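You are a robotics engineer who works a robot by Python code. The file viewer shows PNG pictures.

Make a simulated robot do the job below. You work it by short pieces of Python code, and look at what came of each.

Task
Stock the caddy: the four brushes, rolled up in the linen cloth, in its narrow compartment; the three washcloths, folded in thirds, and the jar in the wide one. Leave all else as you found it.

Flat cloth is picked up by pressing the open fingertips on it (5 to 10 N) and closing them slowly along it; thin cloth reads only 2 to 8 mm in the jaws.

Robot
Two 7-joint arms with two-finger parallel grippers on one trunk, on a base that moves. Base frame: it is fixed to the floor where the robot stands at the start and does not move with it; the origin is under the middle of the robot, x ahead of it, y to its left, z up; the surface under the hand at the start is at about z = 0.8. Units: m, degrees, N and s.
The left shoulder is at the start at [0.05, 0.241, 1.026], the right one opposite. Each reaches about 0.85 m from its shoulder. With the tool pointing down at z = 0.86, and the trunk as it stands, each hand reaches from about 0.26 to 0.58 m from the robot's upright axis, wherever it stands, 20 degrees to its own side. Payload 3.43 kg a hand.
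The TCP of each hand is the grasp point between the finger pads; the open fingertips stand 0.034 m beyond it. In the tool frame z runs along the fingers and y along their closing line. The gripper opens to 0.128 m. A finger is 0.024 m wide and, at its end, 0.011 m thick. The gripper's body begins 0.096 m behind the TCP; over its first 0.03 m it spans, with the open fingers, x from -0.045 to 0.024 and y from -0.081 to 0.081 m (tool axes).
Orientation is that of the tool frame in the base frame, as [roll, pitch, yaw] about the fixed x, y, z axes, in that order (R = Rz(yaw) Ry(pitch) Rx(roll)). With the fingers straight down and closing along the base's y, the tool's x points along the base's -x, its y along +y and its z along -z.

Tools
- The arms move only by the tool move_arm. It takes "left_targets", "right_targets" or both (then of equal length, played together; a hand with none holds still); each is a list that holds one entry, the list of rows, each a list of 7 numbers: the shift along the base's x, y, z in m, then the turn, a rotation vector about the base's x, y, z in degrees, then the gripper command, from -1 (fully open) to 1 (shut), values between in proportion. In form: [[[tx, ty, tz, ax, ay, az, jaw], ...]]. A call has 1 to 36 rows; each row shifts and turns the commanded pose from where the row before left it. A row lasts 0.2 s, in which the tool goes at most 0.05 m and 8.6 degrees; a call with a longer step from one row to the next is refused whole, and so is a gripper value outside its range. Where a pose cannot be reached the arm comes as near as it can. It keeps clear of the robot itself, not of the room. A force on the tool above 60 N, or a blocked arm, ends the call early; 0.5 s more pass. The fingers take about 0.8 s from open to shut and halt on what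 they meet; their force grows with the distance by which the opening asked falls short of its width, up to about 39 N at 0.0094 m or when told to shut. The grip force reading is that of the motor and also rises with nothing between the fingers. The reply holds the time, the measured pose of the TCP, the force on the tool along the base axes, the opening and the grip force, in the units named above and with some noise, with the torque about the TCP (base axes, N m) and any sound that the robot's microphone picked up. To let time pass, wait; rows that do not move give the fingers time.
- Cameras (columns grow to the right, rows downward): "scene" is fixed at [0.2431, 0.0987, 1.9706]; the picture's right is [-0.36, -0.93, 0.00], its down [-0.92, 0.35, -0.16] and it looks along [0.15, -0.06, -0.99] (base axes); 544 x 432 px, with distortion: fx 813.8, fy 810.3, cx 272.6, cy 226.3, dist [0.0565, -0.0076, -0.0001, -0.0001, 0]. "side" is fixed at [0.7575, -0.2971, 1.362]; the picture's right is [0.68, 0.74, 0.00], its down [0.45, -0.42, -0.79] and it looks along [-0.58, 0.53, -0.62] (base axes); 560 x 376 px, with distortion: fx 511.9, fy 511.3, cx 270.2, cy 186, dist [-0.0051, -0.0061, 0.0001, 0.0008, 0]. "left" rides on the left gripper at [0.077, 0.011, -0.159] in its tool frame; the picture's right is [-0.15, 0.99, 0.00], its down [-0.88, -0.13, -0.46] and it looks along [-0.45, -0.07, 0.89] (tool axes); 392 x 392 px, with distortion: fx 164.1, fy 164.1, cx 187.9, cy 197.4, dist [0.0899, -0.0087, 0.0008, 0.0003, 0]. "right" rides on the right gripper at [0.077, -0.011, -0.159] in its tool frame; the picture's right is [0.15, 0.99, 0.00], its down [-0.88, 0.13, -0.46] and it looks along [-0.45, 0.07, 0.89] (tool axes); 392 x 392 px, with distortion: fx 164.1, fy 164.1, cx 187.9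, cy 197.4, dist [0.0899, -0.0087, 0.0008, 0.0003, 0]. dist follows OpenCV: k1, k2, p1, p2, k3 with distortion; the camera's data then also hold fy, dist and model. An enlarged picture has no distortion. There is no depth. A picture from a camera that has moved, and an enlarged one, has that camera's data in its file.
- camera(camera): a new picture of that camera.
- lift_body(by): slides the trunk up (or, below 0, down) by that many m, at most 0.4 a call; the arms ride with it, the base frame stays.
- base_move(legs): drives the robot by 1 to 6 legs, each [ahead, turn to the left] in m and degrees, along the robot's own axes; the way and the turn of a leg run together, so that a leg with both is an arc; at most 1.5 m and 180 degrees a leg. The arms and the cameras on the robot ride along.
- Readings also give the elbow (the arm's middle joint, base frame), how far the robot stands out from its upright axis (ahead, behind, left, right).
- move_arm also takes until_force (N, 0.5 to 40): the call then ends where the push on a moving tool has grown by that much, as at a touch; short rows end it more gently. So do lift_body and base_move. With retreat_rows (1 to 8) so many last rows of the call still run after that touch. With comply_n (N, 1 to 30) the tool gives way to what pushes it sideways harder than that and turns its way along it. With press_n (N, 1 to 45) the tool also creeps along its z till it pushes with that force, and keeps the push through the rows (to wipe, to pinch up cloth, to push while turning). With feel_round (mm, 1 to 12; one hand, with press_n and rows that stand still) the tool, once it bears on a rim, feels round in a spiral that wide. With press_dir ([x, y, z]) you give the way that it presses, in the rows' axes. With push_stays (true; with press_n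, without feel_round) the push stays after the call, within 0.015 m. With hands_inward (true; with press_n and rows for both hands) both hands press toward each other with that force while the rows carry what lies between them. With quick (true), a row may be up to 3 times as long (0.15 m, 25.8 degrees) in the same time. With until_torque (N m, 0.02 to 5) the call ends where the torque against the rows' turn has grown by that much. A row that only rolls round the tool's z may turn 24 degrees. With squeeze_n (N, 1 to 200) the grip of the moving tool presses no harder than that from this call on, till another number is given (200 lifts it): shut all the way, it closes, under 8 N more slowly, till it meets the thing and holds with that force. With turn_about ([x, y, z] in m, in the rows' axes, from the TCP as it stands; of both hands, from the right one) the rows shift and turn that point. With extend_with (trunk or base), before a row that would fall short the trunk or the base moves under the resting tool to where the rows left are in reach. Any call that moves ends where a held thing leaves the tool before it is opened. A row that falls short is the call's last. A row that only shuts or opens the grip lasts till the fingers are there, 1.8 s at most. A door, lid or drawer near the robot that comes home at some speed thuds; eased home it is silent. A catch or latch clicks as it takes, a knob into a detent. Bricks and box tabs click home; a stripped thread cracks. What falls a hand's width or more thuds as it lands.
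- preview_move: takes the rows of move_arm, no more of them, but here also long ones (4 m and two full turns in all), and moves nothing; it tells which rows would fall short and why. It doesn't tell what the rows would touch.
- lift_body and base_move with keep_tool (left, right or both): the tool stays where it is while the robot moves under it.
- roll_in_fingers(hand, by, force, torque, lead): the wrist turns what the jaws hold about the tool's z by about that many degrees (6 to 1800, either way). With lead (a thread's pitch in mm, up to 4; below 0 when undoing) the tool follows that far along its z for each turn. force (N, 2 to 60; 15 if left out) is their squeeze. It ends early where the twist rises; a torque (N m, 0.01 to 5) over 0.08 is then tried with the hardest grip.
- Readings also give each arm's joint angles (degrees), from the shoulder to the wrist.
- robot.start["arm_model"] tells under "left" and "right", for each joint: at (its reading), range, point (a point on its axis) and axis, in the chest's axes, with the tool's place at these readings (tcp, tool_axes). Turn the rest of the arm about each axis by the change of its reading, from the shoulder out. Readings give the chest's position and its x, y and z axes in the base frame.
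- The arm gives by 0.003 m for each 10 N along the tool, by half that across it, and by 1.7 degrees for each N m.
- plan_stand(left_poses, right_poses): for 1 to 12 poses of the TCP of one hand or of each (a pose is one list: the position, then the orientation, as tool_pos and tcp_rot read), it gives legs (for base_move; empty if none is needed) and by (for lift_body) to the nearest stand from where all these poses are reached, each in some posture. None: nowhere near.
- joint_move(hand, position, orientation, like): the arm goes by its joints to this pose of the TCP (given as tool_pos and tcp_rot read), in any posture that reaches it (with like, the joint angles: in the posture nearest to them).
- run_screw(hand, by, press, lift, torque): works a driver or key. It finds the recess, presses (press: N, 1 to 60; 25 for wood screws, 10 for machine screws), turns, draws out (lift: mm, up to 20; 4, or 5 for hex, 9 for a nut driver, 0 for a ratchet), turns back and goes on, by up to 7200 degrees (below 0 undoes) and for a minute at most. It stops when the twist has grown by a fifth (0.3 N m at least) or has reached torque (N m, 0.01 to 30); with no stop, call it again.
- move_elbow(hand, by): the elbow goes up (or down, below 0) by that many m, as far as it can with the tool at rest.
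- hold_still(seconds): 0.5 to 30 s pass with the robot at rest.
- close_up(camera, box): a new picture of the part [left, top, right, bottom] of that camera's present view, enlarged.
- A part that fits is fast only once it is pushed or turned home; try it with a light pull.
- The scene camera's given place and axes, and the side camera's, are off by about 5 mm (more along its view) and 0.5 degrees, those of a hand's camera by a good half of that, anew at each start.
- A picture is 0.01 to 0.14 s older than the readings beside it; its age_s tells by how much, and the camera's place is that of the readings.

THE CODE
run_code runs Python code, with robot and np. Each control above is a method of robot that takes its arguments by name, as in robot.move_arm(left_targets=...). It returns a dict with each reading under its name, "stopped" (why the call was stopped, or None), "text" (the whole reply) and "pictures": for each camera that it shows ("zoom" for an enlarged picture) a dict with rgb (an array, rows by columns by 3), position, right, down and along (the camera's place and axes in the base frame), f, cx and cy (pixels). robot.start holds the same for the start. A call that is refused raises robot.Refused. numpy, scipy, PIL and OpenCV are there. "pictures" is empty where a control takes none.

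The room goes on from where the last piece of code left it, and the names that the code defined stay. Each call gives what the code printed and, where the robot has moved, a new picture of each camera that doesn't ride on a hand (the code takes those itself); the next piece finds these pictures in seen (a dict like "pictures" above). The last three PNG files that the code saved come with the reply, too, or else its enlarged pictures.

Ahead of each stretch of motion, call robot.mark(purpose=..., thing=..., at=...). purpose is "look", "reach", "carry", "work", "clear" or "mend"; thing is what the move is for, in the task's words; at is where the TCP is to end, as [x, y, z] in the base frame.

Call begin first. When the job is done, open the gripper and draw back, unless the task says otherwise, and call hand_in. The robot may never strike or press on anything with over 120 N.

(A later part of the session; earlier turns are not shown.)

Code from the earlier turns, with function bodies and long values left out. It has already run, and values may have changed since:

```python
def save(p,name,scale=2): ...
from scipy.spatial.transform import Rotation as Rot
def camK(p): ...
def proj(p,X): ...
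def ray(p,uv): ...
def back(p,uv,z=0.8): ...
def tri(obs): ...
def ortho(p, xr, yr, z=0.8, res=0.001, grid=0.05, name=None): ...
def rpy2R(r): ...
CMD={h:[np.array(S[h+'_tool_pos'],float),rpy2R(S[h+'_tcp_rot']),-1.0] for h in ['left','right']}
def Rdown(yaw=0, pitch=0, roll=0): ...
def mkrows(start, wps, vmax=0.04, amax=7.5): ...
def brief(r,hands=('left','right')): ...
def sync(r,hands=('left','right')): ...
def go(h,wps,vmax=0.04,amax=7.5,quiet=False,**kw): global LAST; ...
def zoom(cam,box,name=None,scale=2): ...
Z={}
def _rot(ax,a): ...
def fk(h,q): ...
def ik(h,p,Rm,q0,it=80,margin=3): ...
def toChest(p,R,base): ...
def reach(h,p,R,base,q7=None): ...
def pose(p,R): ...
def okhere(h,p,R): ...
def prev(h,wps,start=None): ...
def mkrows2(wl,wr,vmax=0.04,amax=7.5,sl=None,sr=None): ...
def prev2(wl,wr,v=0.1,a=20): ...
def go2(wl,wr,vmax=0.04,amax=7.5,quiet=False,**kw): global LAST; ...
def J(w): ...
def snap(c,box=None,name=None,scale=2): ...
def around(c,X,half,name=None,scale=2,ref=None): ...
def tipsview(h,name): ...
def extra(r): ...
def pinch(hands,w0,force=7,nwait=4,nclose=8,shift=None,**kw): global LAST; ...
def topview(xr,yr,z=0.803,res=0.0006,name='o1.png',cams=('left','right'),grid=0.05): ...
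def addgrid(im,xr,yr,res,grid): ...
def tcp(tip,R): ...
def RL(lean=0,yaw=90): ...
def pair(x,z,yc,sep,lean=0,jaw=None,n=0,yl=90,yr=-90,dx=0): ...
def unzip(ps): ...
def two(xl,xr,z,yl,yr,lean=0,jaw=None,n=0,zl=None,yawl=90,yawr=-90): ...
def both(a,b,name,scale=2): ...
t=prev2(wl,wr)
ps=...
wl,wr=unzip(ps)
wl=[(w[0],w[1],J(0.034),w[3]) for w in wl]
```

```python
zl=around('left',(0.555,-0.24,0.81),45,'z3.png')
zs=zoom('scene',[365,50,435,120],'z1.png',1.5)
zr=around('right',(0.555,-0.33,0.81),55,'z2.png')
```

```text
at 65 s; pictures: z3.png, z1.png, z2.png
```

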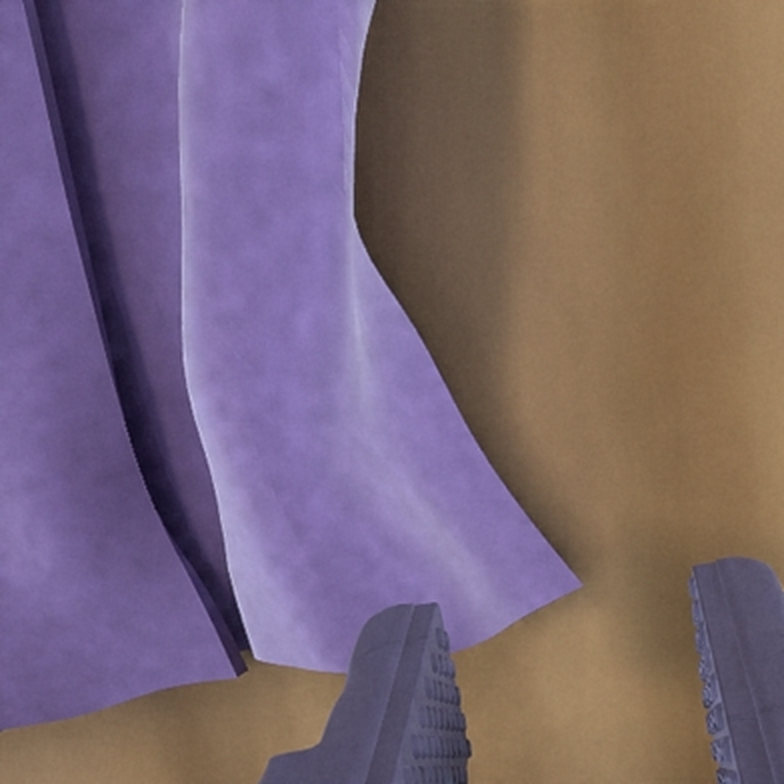

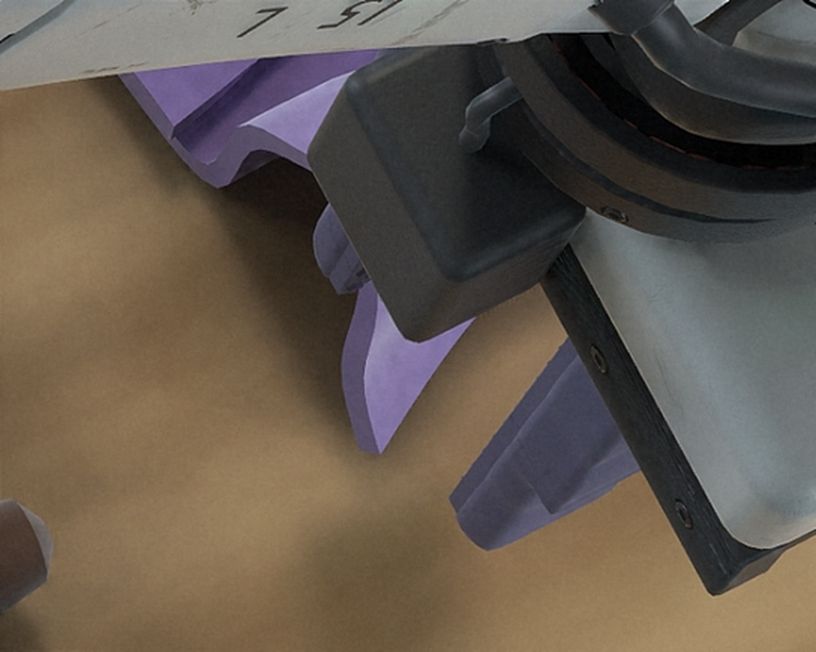

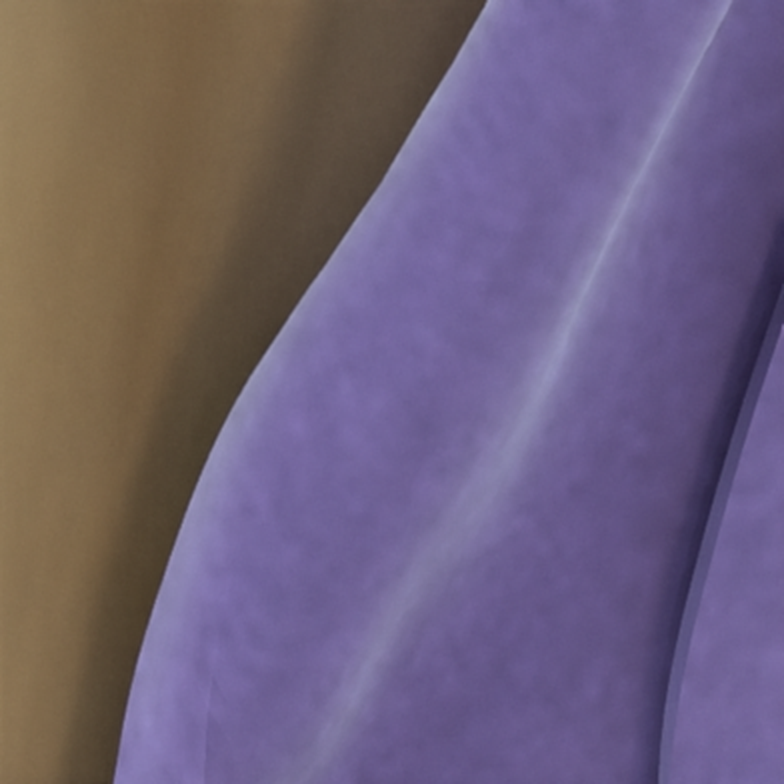

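```python
robot.mark(purpose='reach',thing='the purple washcloth, its near left corner',at=[0.536,-0.212,0.838])
Rl=RL(2,95)
r=go('left',[(tcp((0.540,-0.212,0.836),Rl),Rl,J(0.037),2),(tcp((0.537,-0.212,0.8075),Rl),Rl,None,3)],vmax=0.02)
zl=around('left',(0.545,-0.22,0.81),45)
r=pinch(['left'],0.037,force=7,nwait=3,nclose=3,squeeze_n=200)
zl2=around('left',(0.545,-0.22,0.81),45)
both(zl,zl2,'z1.png',1.7)
```

```text
t=66.3 stopped=None
 left pos [0.5352, -0.212, 0.8415] rot [-178.1, -0.2, -84.9] F [0.3, -1.1, -0.1] open 0.0371 grip 0.0 q [116, -3, -126, 98, -66, 53, 6]
t=69.0 stopped=None
 left pos [0.5365, -0.2127, 0.8374] rot [-177.6, -0.7, -84.9] F [2.6, 0.6, 7.1] open 0.0034 grip 38.7 q [116, -3, -126, 98, -67, 52, 6]
at 69 s; pictures: scene, side, z1.png
```

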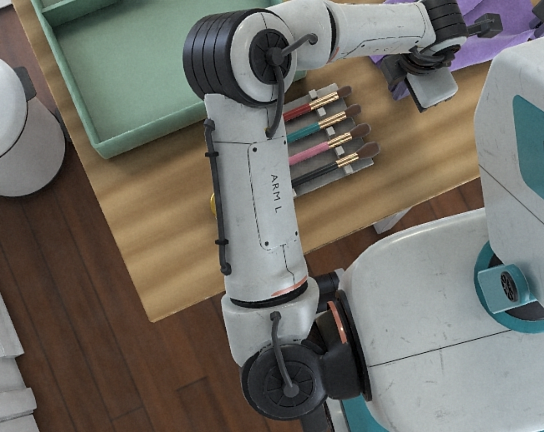

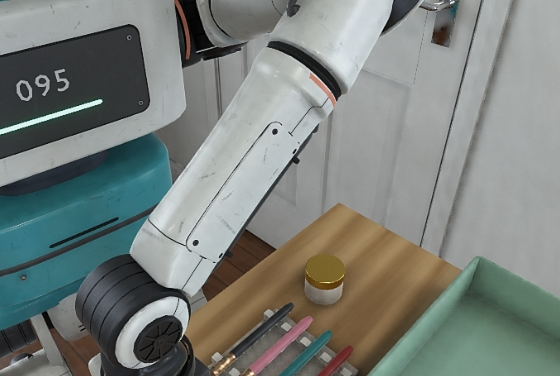

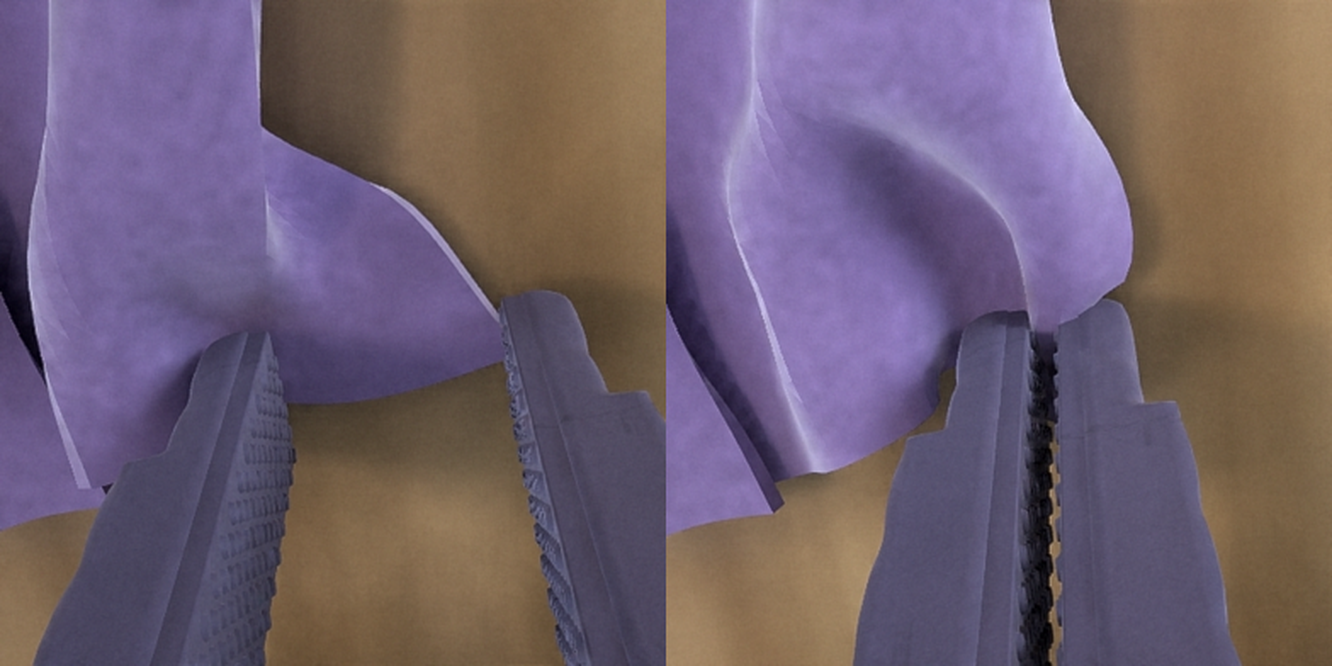

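```python
c1,c2=Z['c1'],Z['c2']
print('scene NL,DL,NR',back(c1,[(355/1.5,550/1.5),(147/1.5,45/1.5)],0.868).round(4),back(c2,[(405/1.5,316/1.5)],0.868).round(4))
save(Z['caddy_l'],'z2.png',2.5)
robot.mark(purpose='carry',thing='the purple washcloth, to the wide compartment',at=[0.70,0.07,1.10])
wl,wr=unzip([two(0.55,0.56,0.88,-0.207,-0.436,3,n=3,yawl=93,yawr=-86),pair(0.58,1.0,-0.31,0.229,6,n=4),pair(0.62,1.115,-0.27,0.229,10,n=4)])
t=prev2(wl,wr);print(t)
if 'every row' in t:
    r=go2(wl,wr,squeeze_n=25)
    zs=zoom('scene',[290,0,540,150],'z1.png',2)
    both(around('left',(0.62,-0.22,1.08),70),around('right',(0.62,-0.32,1.08),70),'z3.png',1.7)
```

```text
scene NL,DL,NR [[0.603  0.2225 0.868 ]
 [0.814  0.2315 0.868 ]] [[ 0.6154 -0.0927  0.868 ]]
every row is in reach
t=71.7 stopped=None
 left pos [0.6135, -0.1546, 1.1452] rot [-170.7, 0.5, -90.0] F [-0.5, -1.5, -0.4] open 0.0035 grip 24.0 q [138, 11, -110, 79, -52, 90, -24]
 right pos [0.6136, -0.3842, 1.1497] rot [170.2, -0.1, 90.0] F [-0.4, 2.6, -1.6] open 0.0031 grip 21.2 q [133, 36, -104, 87, -63, 97, -47]
['stops so far: 1']
at 73 s; pictures: scene, side, z2.png, z1.png, z3.png
```

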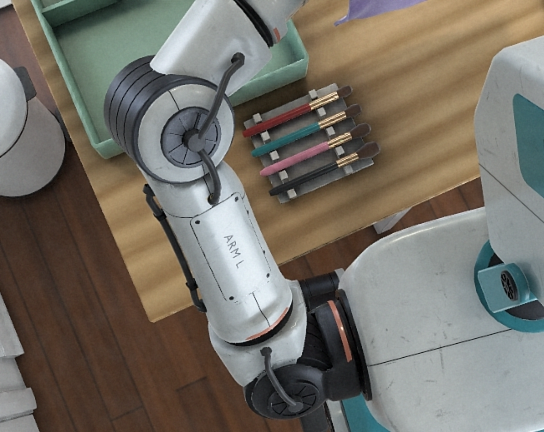

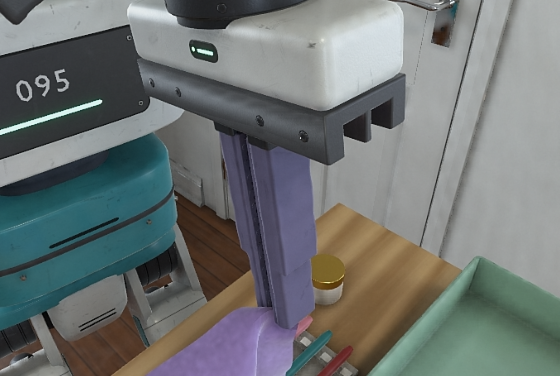

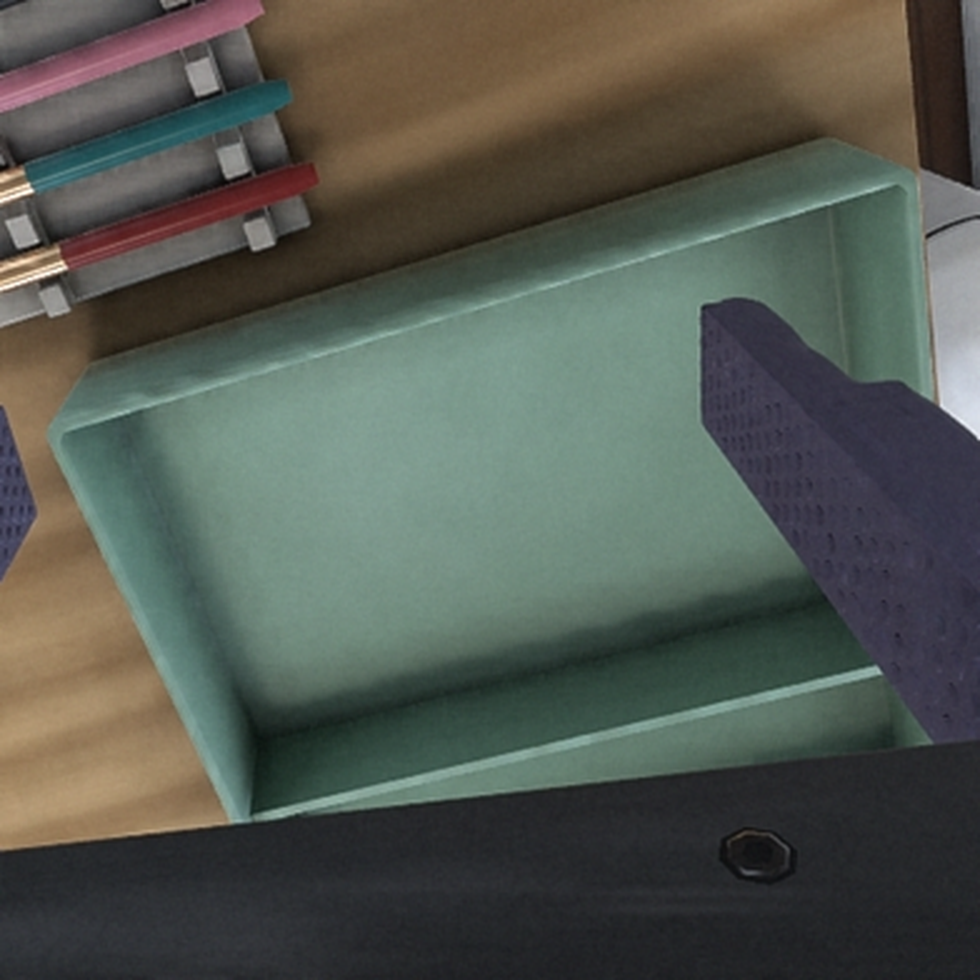

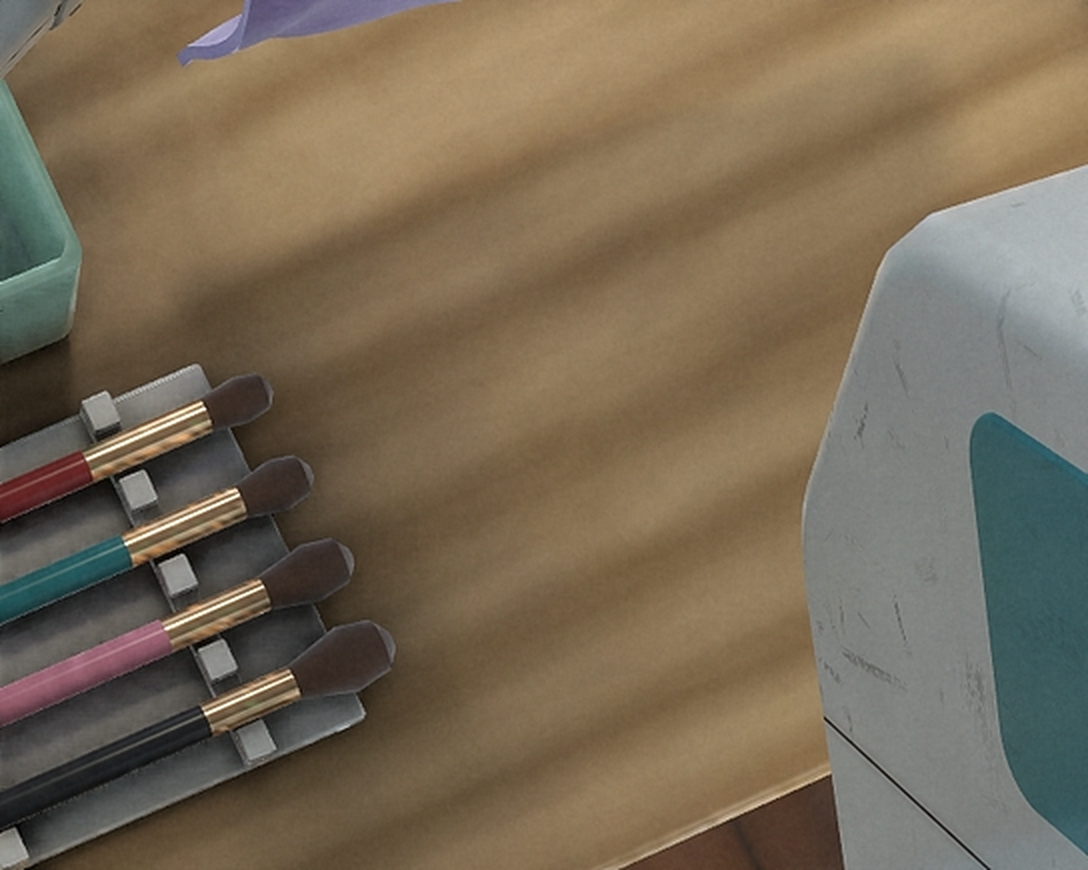

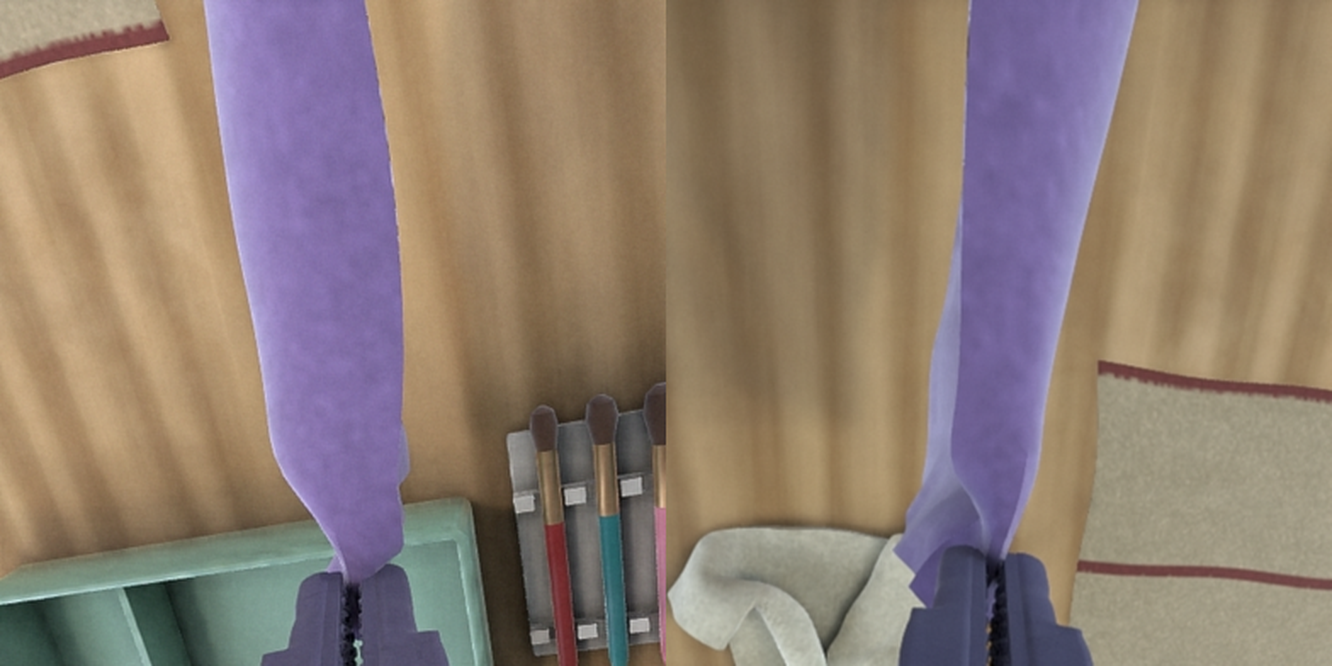

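```python
cl=Z['caddy_l']
print('left cam NL,NR,DR',back(cl,[(905/2.5,186/2.5),(63/2.5,433/2.5),(250/2.5,815/2.5)],0.868).round(4))
print(tri([(cl,(905/2.5,186/2.5)),(c1,(355/1.5,550/1.5))]),tri([(cl,(63/2.5,433/2.5)),(c2,(405/1.5,316/1.5))]))
r=robot.base_move(legs=[[0,18]]);sync(r);LAST=r;brief(r);extra(r);print(r['robot x, y, heading'],r['chest position'])
```

```text
left cam NL,NR,DR [[ 0.5974  0.2324  0.868 ]
 [ 0.6135 -0.0874  0.868 ]
 [ 0.8187 -0.0726  0.868 ]]
(array([0.58988741, 0.21866609, 0.90055846]), [0.002361167316633651, 0.002361167316633641]) (array([ 0.62313163, -0.09713815,  0.84260653]), [0.0007597491235145925, 0.000759749123514318])
t=76.2 stopped=None
 left pos [0.5938, -0.0117, 1.1447] rot [-170.6, 0.6, -72.0] F [0.6, -2.4, -0.9] open 0.0035 grip 23.8 q [138, 11, -110, 79, -52, 89, -24]
 right pos [0.6665, -0.2294, 1.1488] rot [170.1, -0.1, 108.0] F [-1.8, 1.7, -0.9] open 0.0031 grip 21.9 q [133, 36, -104, 87, -63, 96, -47]
[0.1536, -0.1408, 12.7] [0.1533, -0.1438, 1.1259]
at 76 s; pictures: scene, side
```

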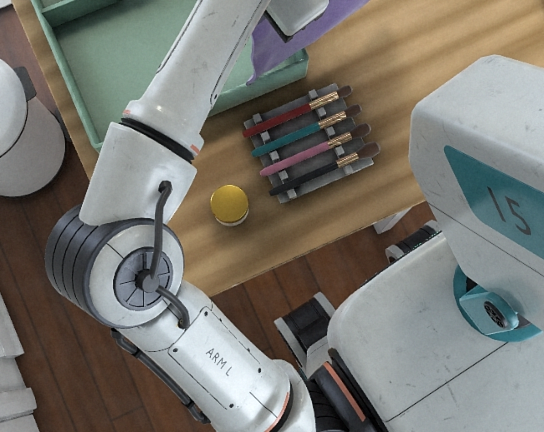

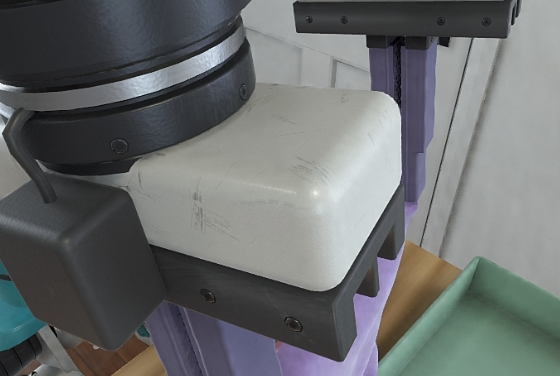

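```python
CO=np.array([0.6065,0.070]);CT=3.0
def cw(a,b):
    c,s=np.cos(np.radians(CT)),np.sin(np.radians(CT));return np.array([CO[0]+a*c-b*s,CO[1]+a*s+b*c])
def cpair(a,z,sep,b=0,lean=0,jaw=None,n=0,da=0,dz=0):
    Rz=Rot.from_euler('z',CT,degrees=True)
    Rl=Rz*RL(lean,90);Rr=Rz*RL(lean,-90)
    return (tcp((*cw(a+da/2,b+sep/2),z+dz/2),Rl),Rl,jaw,n),(tcp((*cw(a-da/2,b-sep/2),z-dz/2),Rr),Rr,jaw,n)
sep=0.229
ps=[cpair(0.10,1.115,sep,-0.01,14,n=7),cpair(0.112,1.09,sep,0,14,n=2),cpair(0.112,1.055,sep,0,13,n=2)]
wl,wr=unzip(ps)
full=ps+[cpair(0.015,0.945,sep,0,5),cpair(0.115,0.862,sep,0,8),cpair(0.062,0.833,sep,0,10)]
t=prev2(*unzip(full));print(t)
if 'every row' in t:
    r=go2(wl,wr)
    zd=zoom('side',[280,188,560,376],'z1.png',2)
    both(snap('left'),snap('right'),'z3.png',2)
```

```text
every row is in reach
t=81.0 stopped=None
 left pos [0.7039, 0.1904, 1.0881] rot [-166.8, 0.0, -87.1] F [1.3, -1.7, 0.1] open 0.0035 grip 23.7 q [123, 26, -114, 62, -65, 84, -68]
 right pos [0.7164, -0.0378, 1.0882] rot [166.8, 0.2, 93.3] F [-1.6, -1.6, 0.7] open 0.0030 grip 21.8 q [121, 1, -108, 55, -66, 88, -30]
['stops so far: 1']
at 81 s; pictures: scene, side, z1.png, z3.png
```

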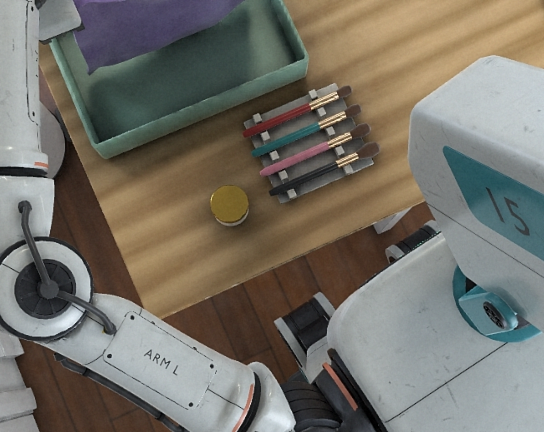

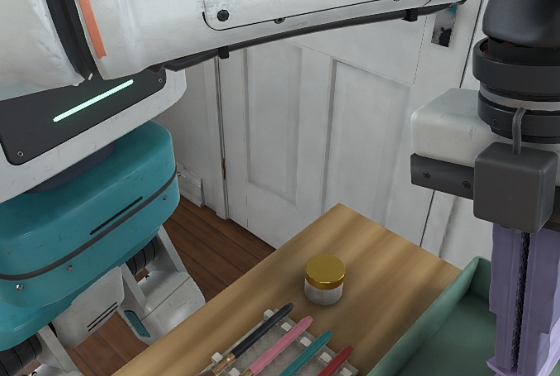

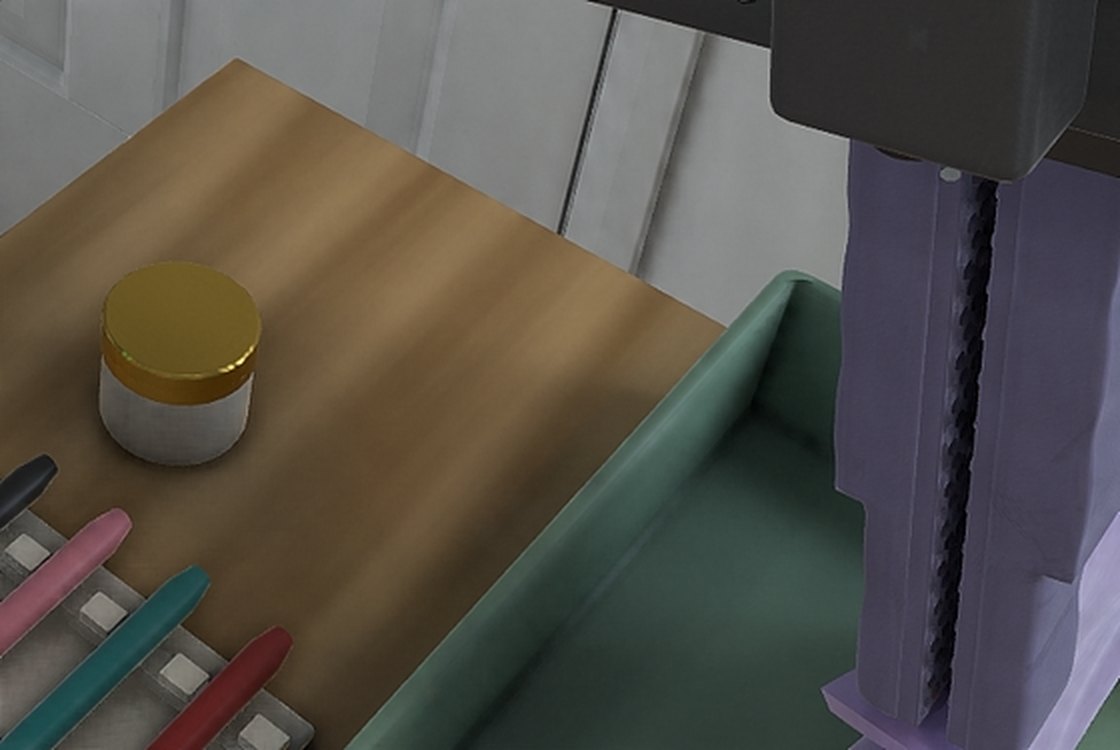

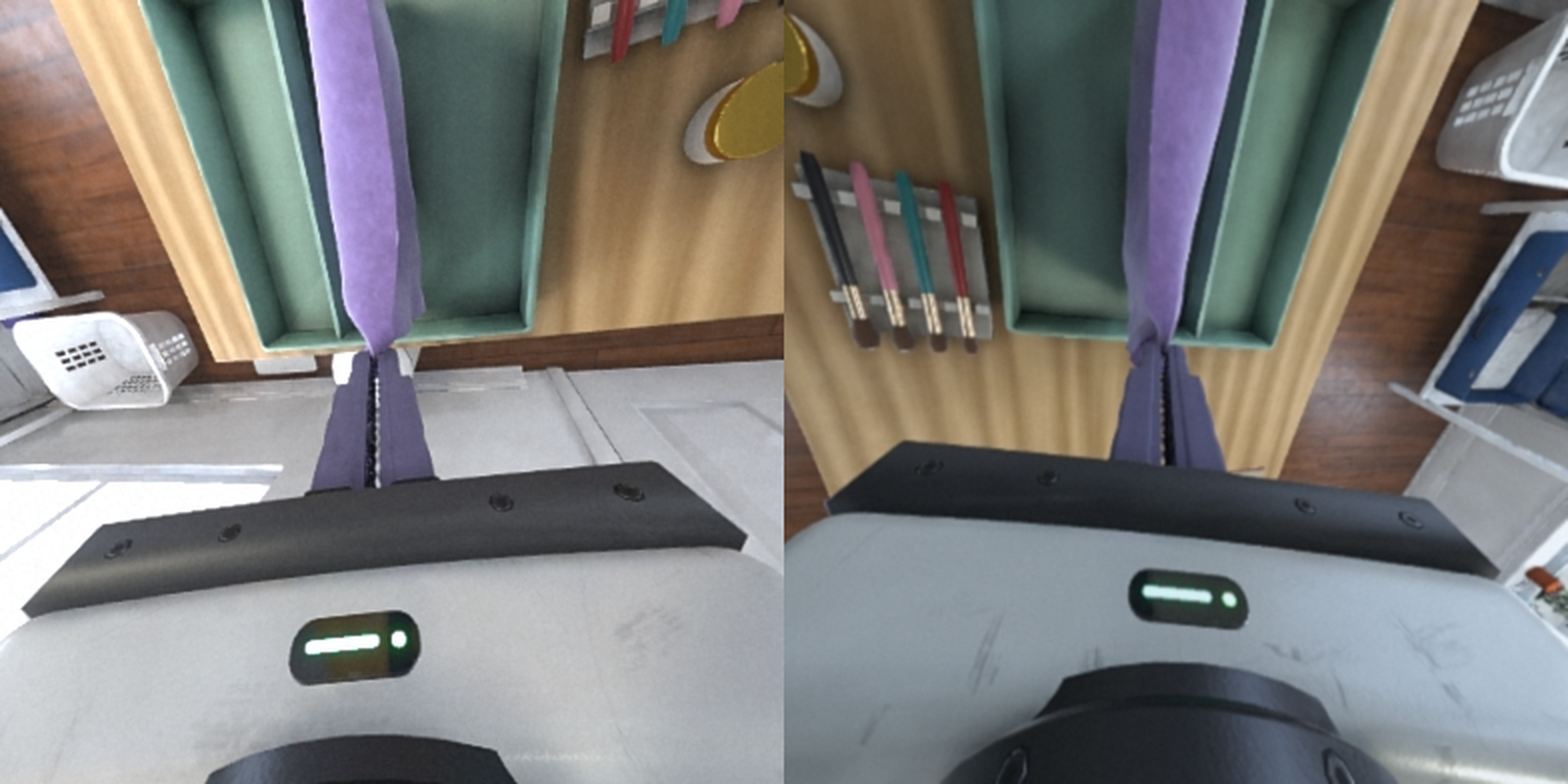

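```python
zs=zoom('scene',[50,0,270,120],'z1.png',2)
zl=around('left',(0.70,0.19,0.82),45);zr=around('right',(0.71,-0.04,0.82),45)
both(zl,zr,'z2.png',2)
topview((0.56,0.96),(-0.14,0.28),z=0.868,res=0.0007)
```

```text
at 83 s; pictures: z1.png, z2.png, o1.png
```

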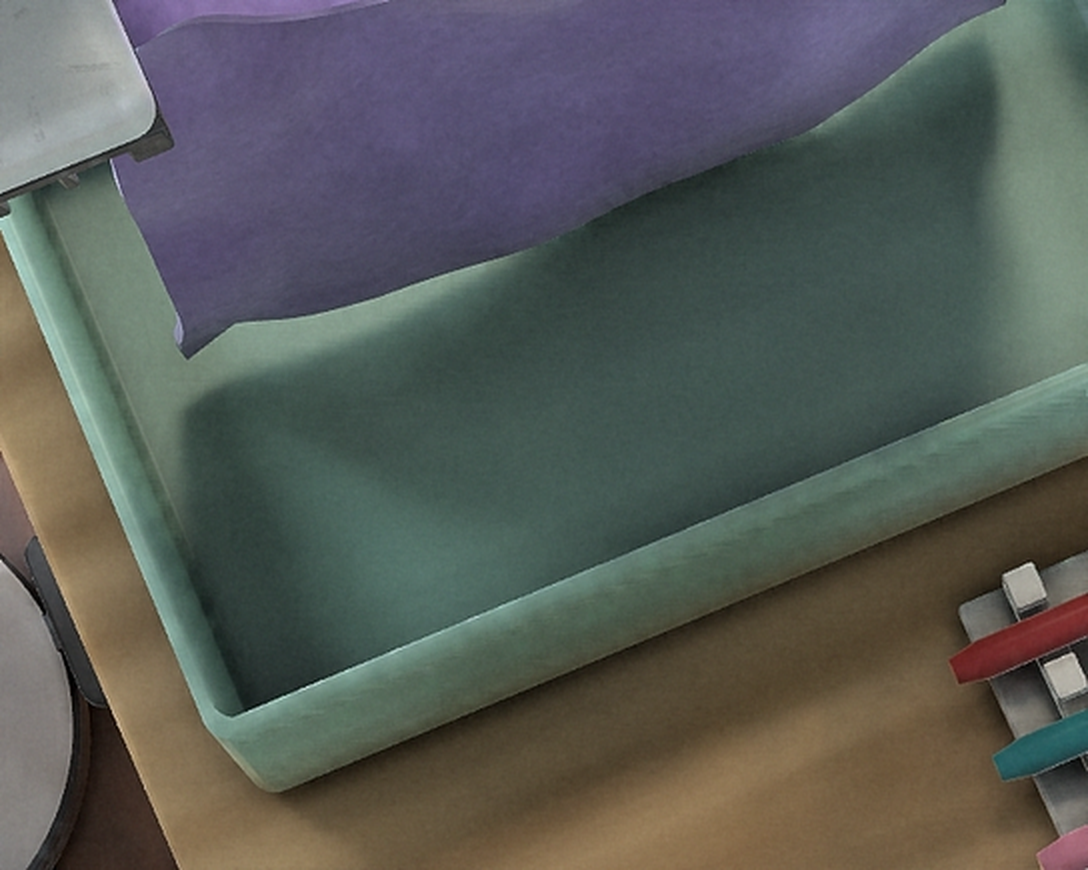

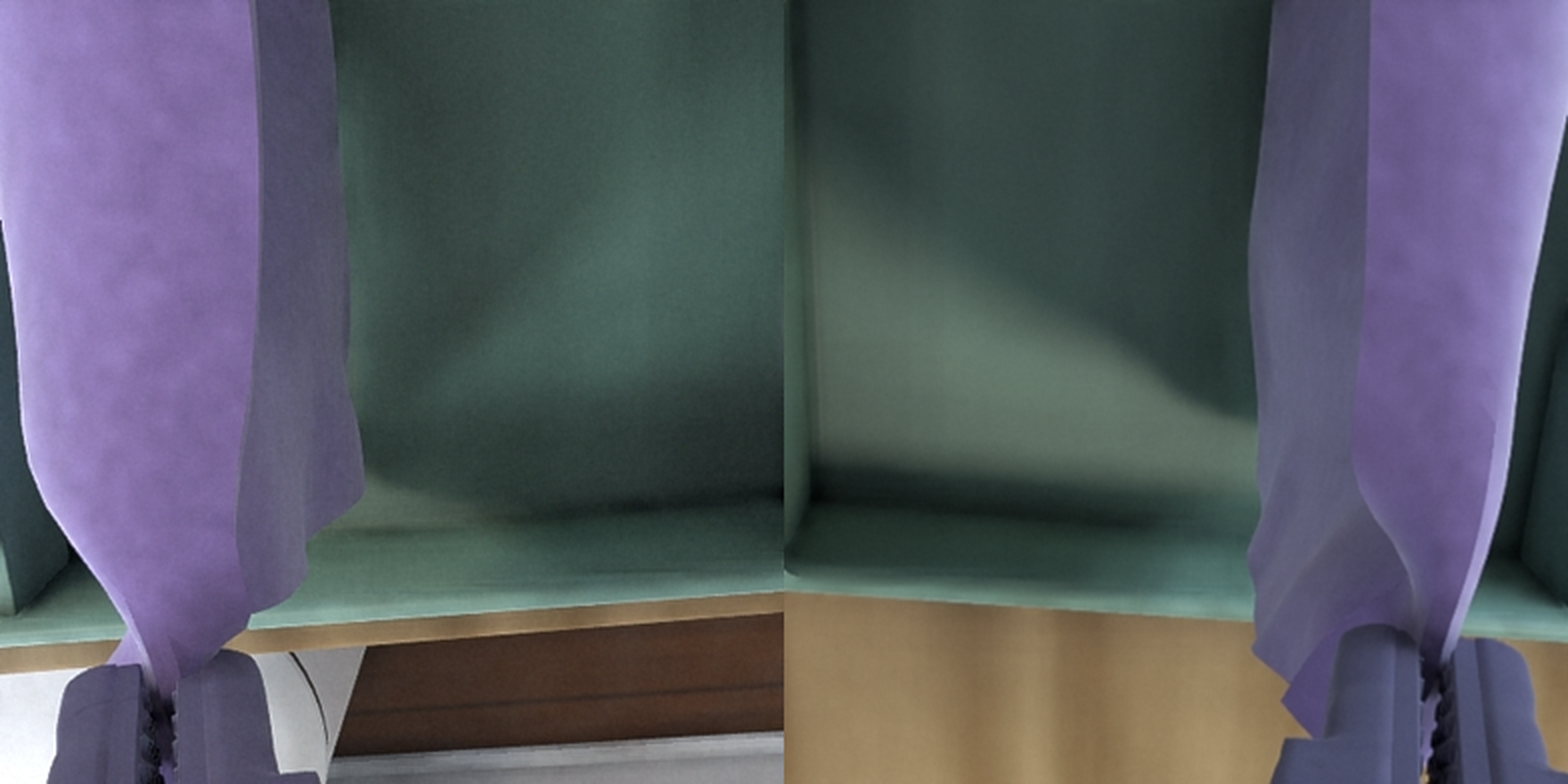

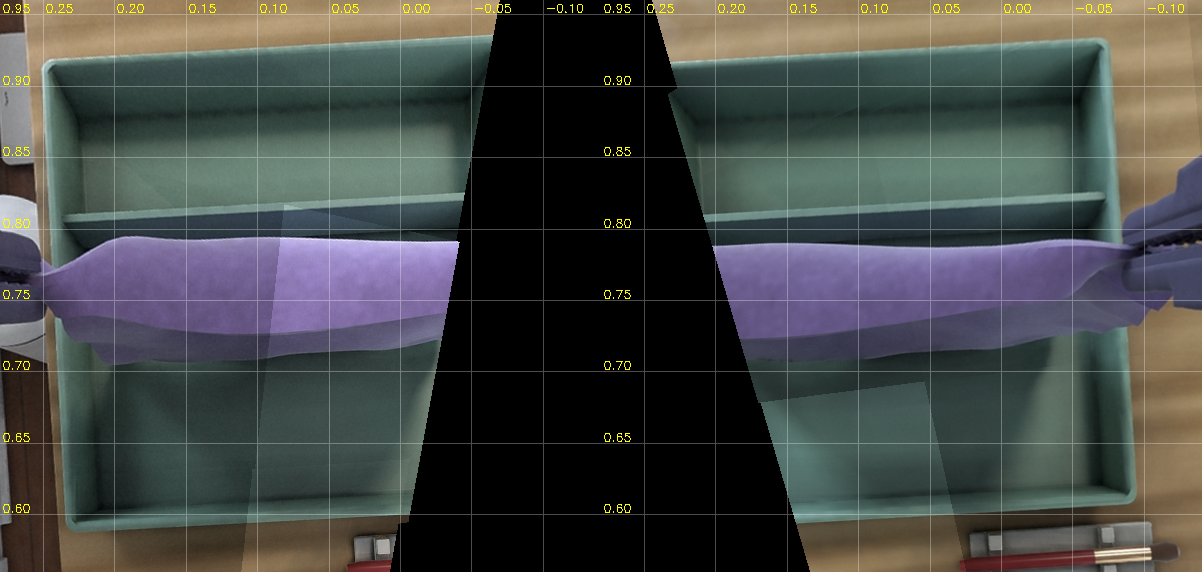

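```python
CO=np.array([0.604,0.071]);CT=3.2
def ca(X):
    X=np.atleast_2d(X);c,s=np.cos(np.radians(CT)),np.sin(np.radians(CT));d=X[:,:2]-CO
    return np.c_[d[:,0]*c+d[:,1]*s,-d[:,0]*s+d[:,1]*c,X[:,2]].round(4)
# scene-camera offset from the caddy's rim corner
print('rim corner by scene',back(zs,[(232/2,716/2)],0.868))
X,e=tri([(zs,(188/2,357/2)),(zl,(362/2,497/2))]);print(X,e,ca(X))
for z in (0.81,0.82,0.83,0.84): print(z,ca(back(zs,[(188/2,357/2),(590/2,222/2),(1005/2,3/2)],z)).tolist(),ca(back(zl,[(362/2,497/2)],z)))
```

```text
rim corner by scene [[0.60233864 0.22158995 0.868     ]]
[0.7018699  0.20037366 0.88284771] [0.003290901826774156, 0.003290901826774159] [[0.1049 0.1237 0.8828]]
0.81 [[0.1338, 0.1259, 0.81], [0.1235, -0.0006, 0.81], [0.136, -0.143, 0.81]] [[0.1164 0.1448 0.81  ]]
0.82 [[0.1296, 0.1252, 0.82], [0.1193, -0.0002, 0.82], [0.1317, -0.1413, 0.82]] [[0.1151 0.1423 0.82  ]]
0.83 [[0.1253, 0.1245, 0.83], [0.1151, 0.0003, 0.83], [0.1275, -0.1397, 0.83]] [[0.1138 0.1398 0.83  ]]
0.84 [[0.1211, 0.1238, 0.84], [0.111, 0.0007, 0.84], [0.1232, -0.138, 0.84]] [[0.1124 0.1373 0.84  ]]
at 83 s; pictures: none, as the robot has not moved
```

```python
robot.mark(purpose='work',thing='the purple washcloth, folded in thirds into the caddy',at=[*cw(0.06,0),0.866])
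ps=[cpair(0.085,1.045,sep,0,12,n=2),cpair(0.045,1.0,sep,0,9,n=3),cpair(0.02,0.955,sep,0,5,n=3)]
r=go2(*unzip(ps))
zs=zoom('scene',[50,0,290,160],'z1.png',2)
topview((0.56,0.84),(-0.14,0.28),z=0.809,res=0.0007)
```

```text
t=85.0 stopped=None
 left pos [0.6145, 0.1871, 0.9888] rot [-175.1, 0.0, -86.9] F [1.2, -0.2, 0.2] open 0.0035 grip 23.8 q [122, 38, -120, 89, -68, 79, -56]
 right pos [0.6277, -0.0418, 0.9888] rot [175.0, 0.1, 93.3] F [-1.1, 1.7, 0.1] open 0.0031 grip 21.7 q [117, 8, -109, 81, -66, 80, -14]
['stops so far: 1']
at 86 s; pictures: scene, side, z1.png, o1.png
```

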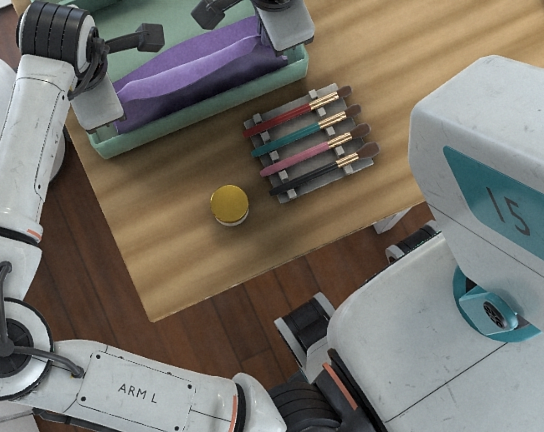

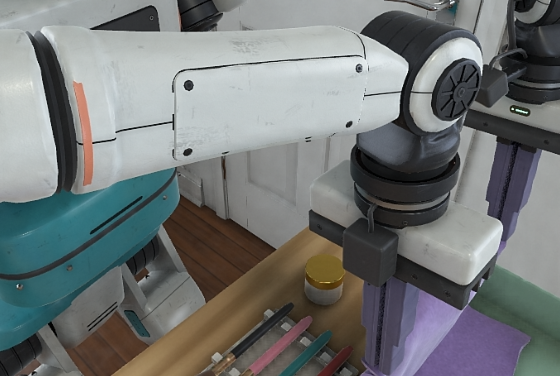

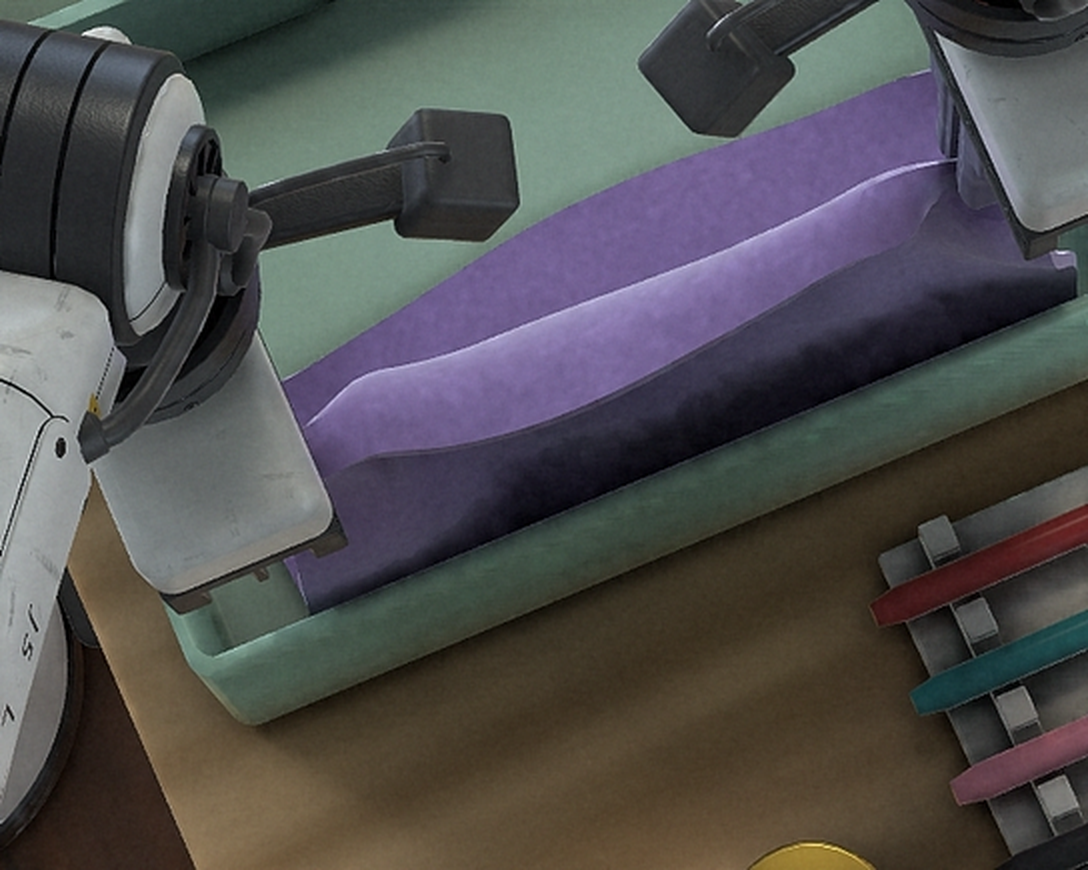

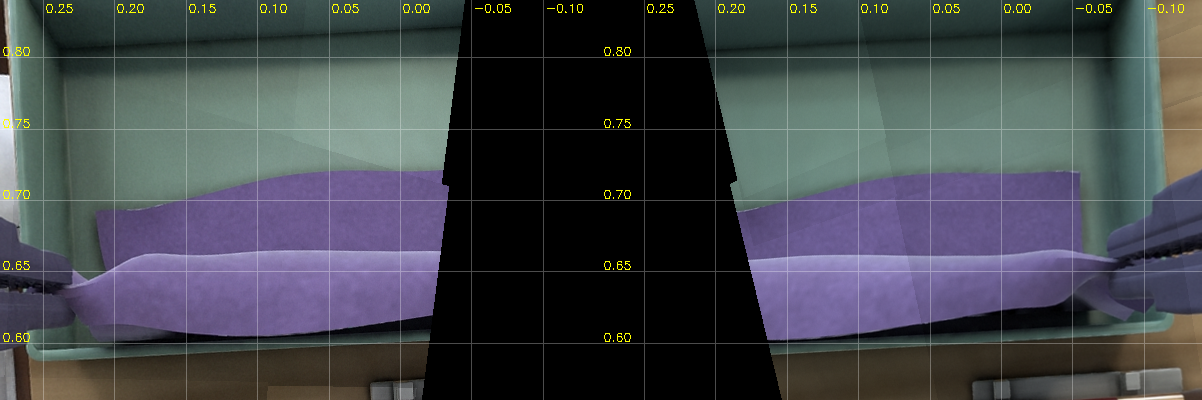

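```python
ps=[cpair(0.05,0.948,sep,0,6,n=2),cpair(0.088,0.912,sep,0,7,n=3),cpair(0.114,0.872,sep,0,7,n=3)]
r=go2(*unzip(ps))
zs=zoom('scene',[50,0,290,160],'z1.png',2)
topview((0.56,0.84),(-0.14,0.28),z=0.815,res=0.0007)
zd=zoom('side',[420,250,560,376],'z2.png',1.5)
```

```text
t=87.8 stopped=None
 left pos [0.7075, 0.1921, 0.9058] rot [-172.8, 0.1, -86.7] F [0.9, -0.8, -0.4] open 0.0035 grip 23.4 q [106, 26, -119, 65, -71, 71, -65]
 right pos [0.7204, -0.0361, 0.9061] rot [173.0, 0.2, 93.5] F [-0.1, 0.4, -1.1] open 0.0031 grip 22.0 q [104, 2, -114, 60, -72, 75, -28]
['stops so far: 1']
at 88 s; pictures: scene, side, z1.png, o1.png, z2.png
```

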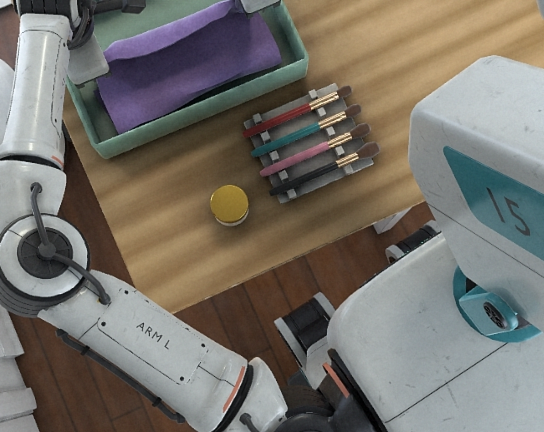

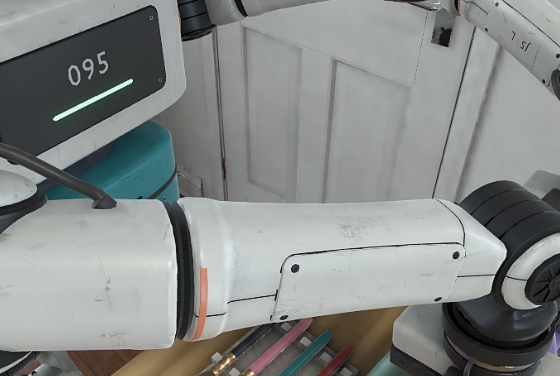

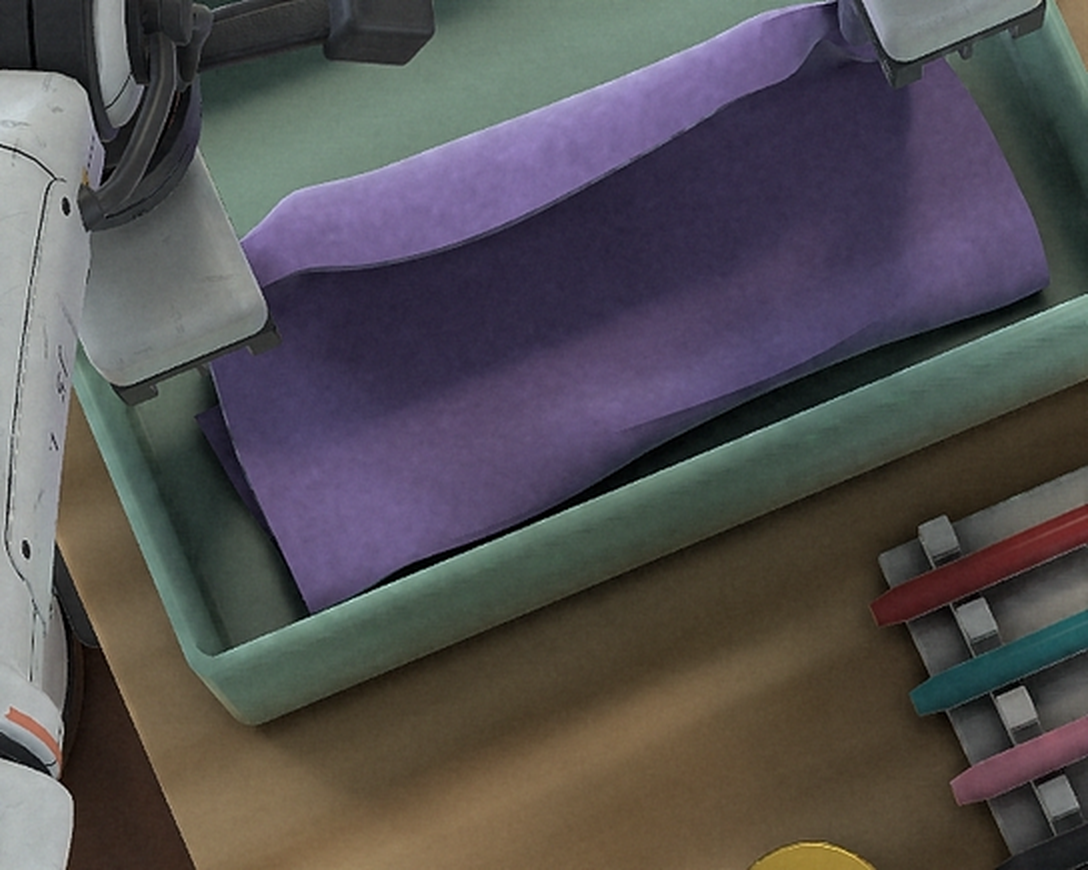

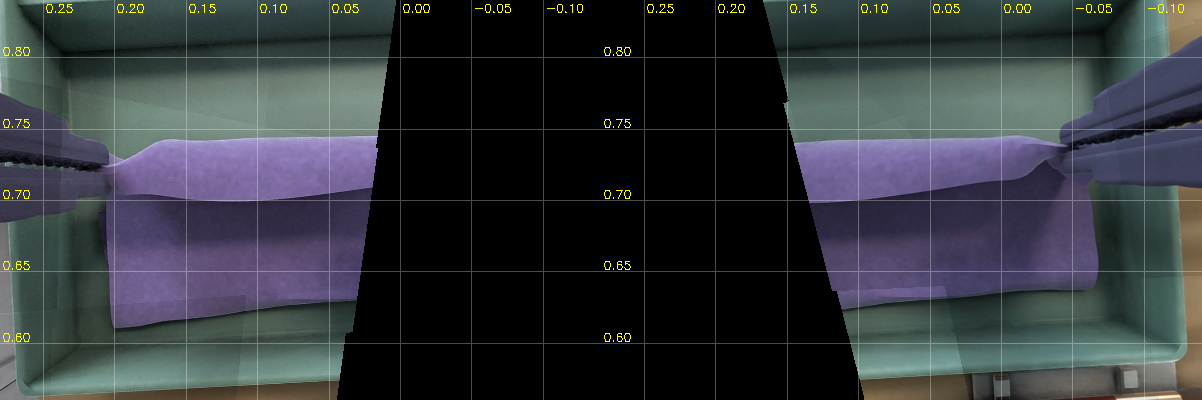

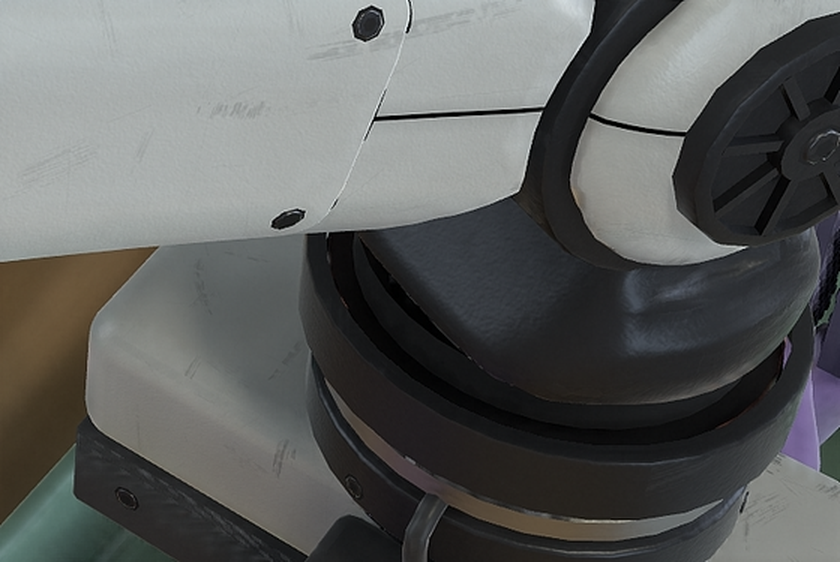

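```python
ps=[cpair(0.112,0.858,sep,0,5,n=1,da=-0.004),cpair(0.088,0.85,sep,0,0,n=2,da=-0.008),cpair(0.058,0.836,sep,0,-5,n=3,da=-0.012)]
t=prev2(*unzip(ps));print(t)
r=go2(*unzip(ps))
zs=zoom('scene',[50,0,290,160],'z1.png',2)
topview((0.56,0.80),(-0.14,0.28),z=0.82,res=0.0007)
```

```text
every row is in reach
t=89.4 stopped=None
 left pos [0.6528, 0.189, 0.8705] rot [175.0, 0.3, -86.8] F [2.3, -0.8, 0.7] open 0.0035 grip 23.9 q [104, 26, -122, 67, -65, 77, -66]
 right pos [0.6786, -0.0391, 0.8702] rot [-174.9, 0.0, 93.5] F [-0.4, 2.5, -0.2] open 0.0031 grip 21.8 q [99, 2, -113, 57, -65, 79, -31]
['stops so far: 1']
at 90 s; pictures: scene, side, z1.png, o1.png
```

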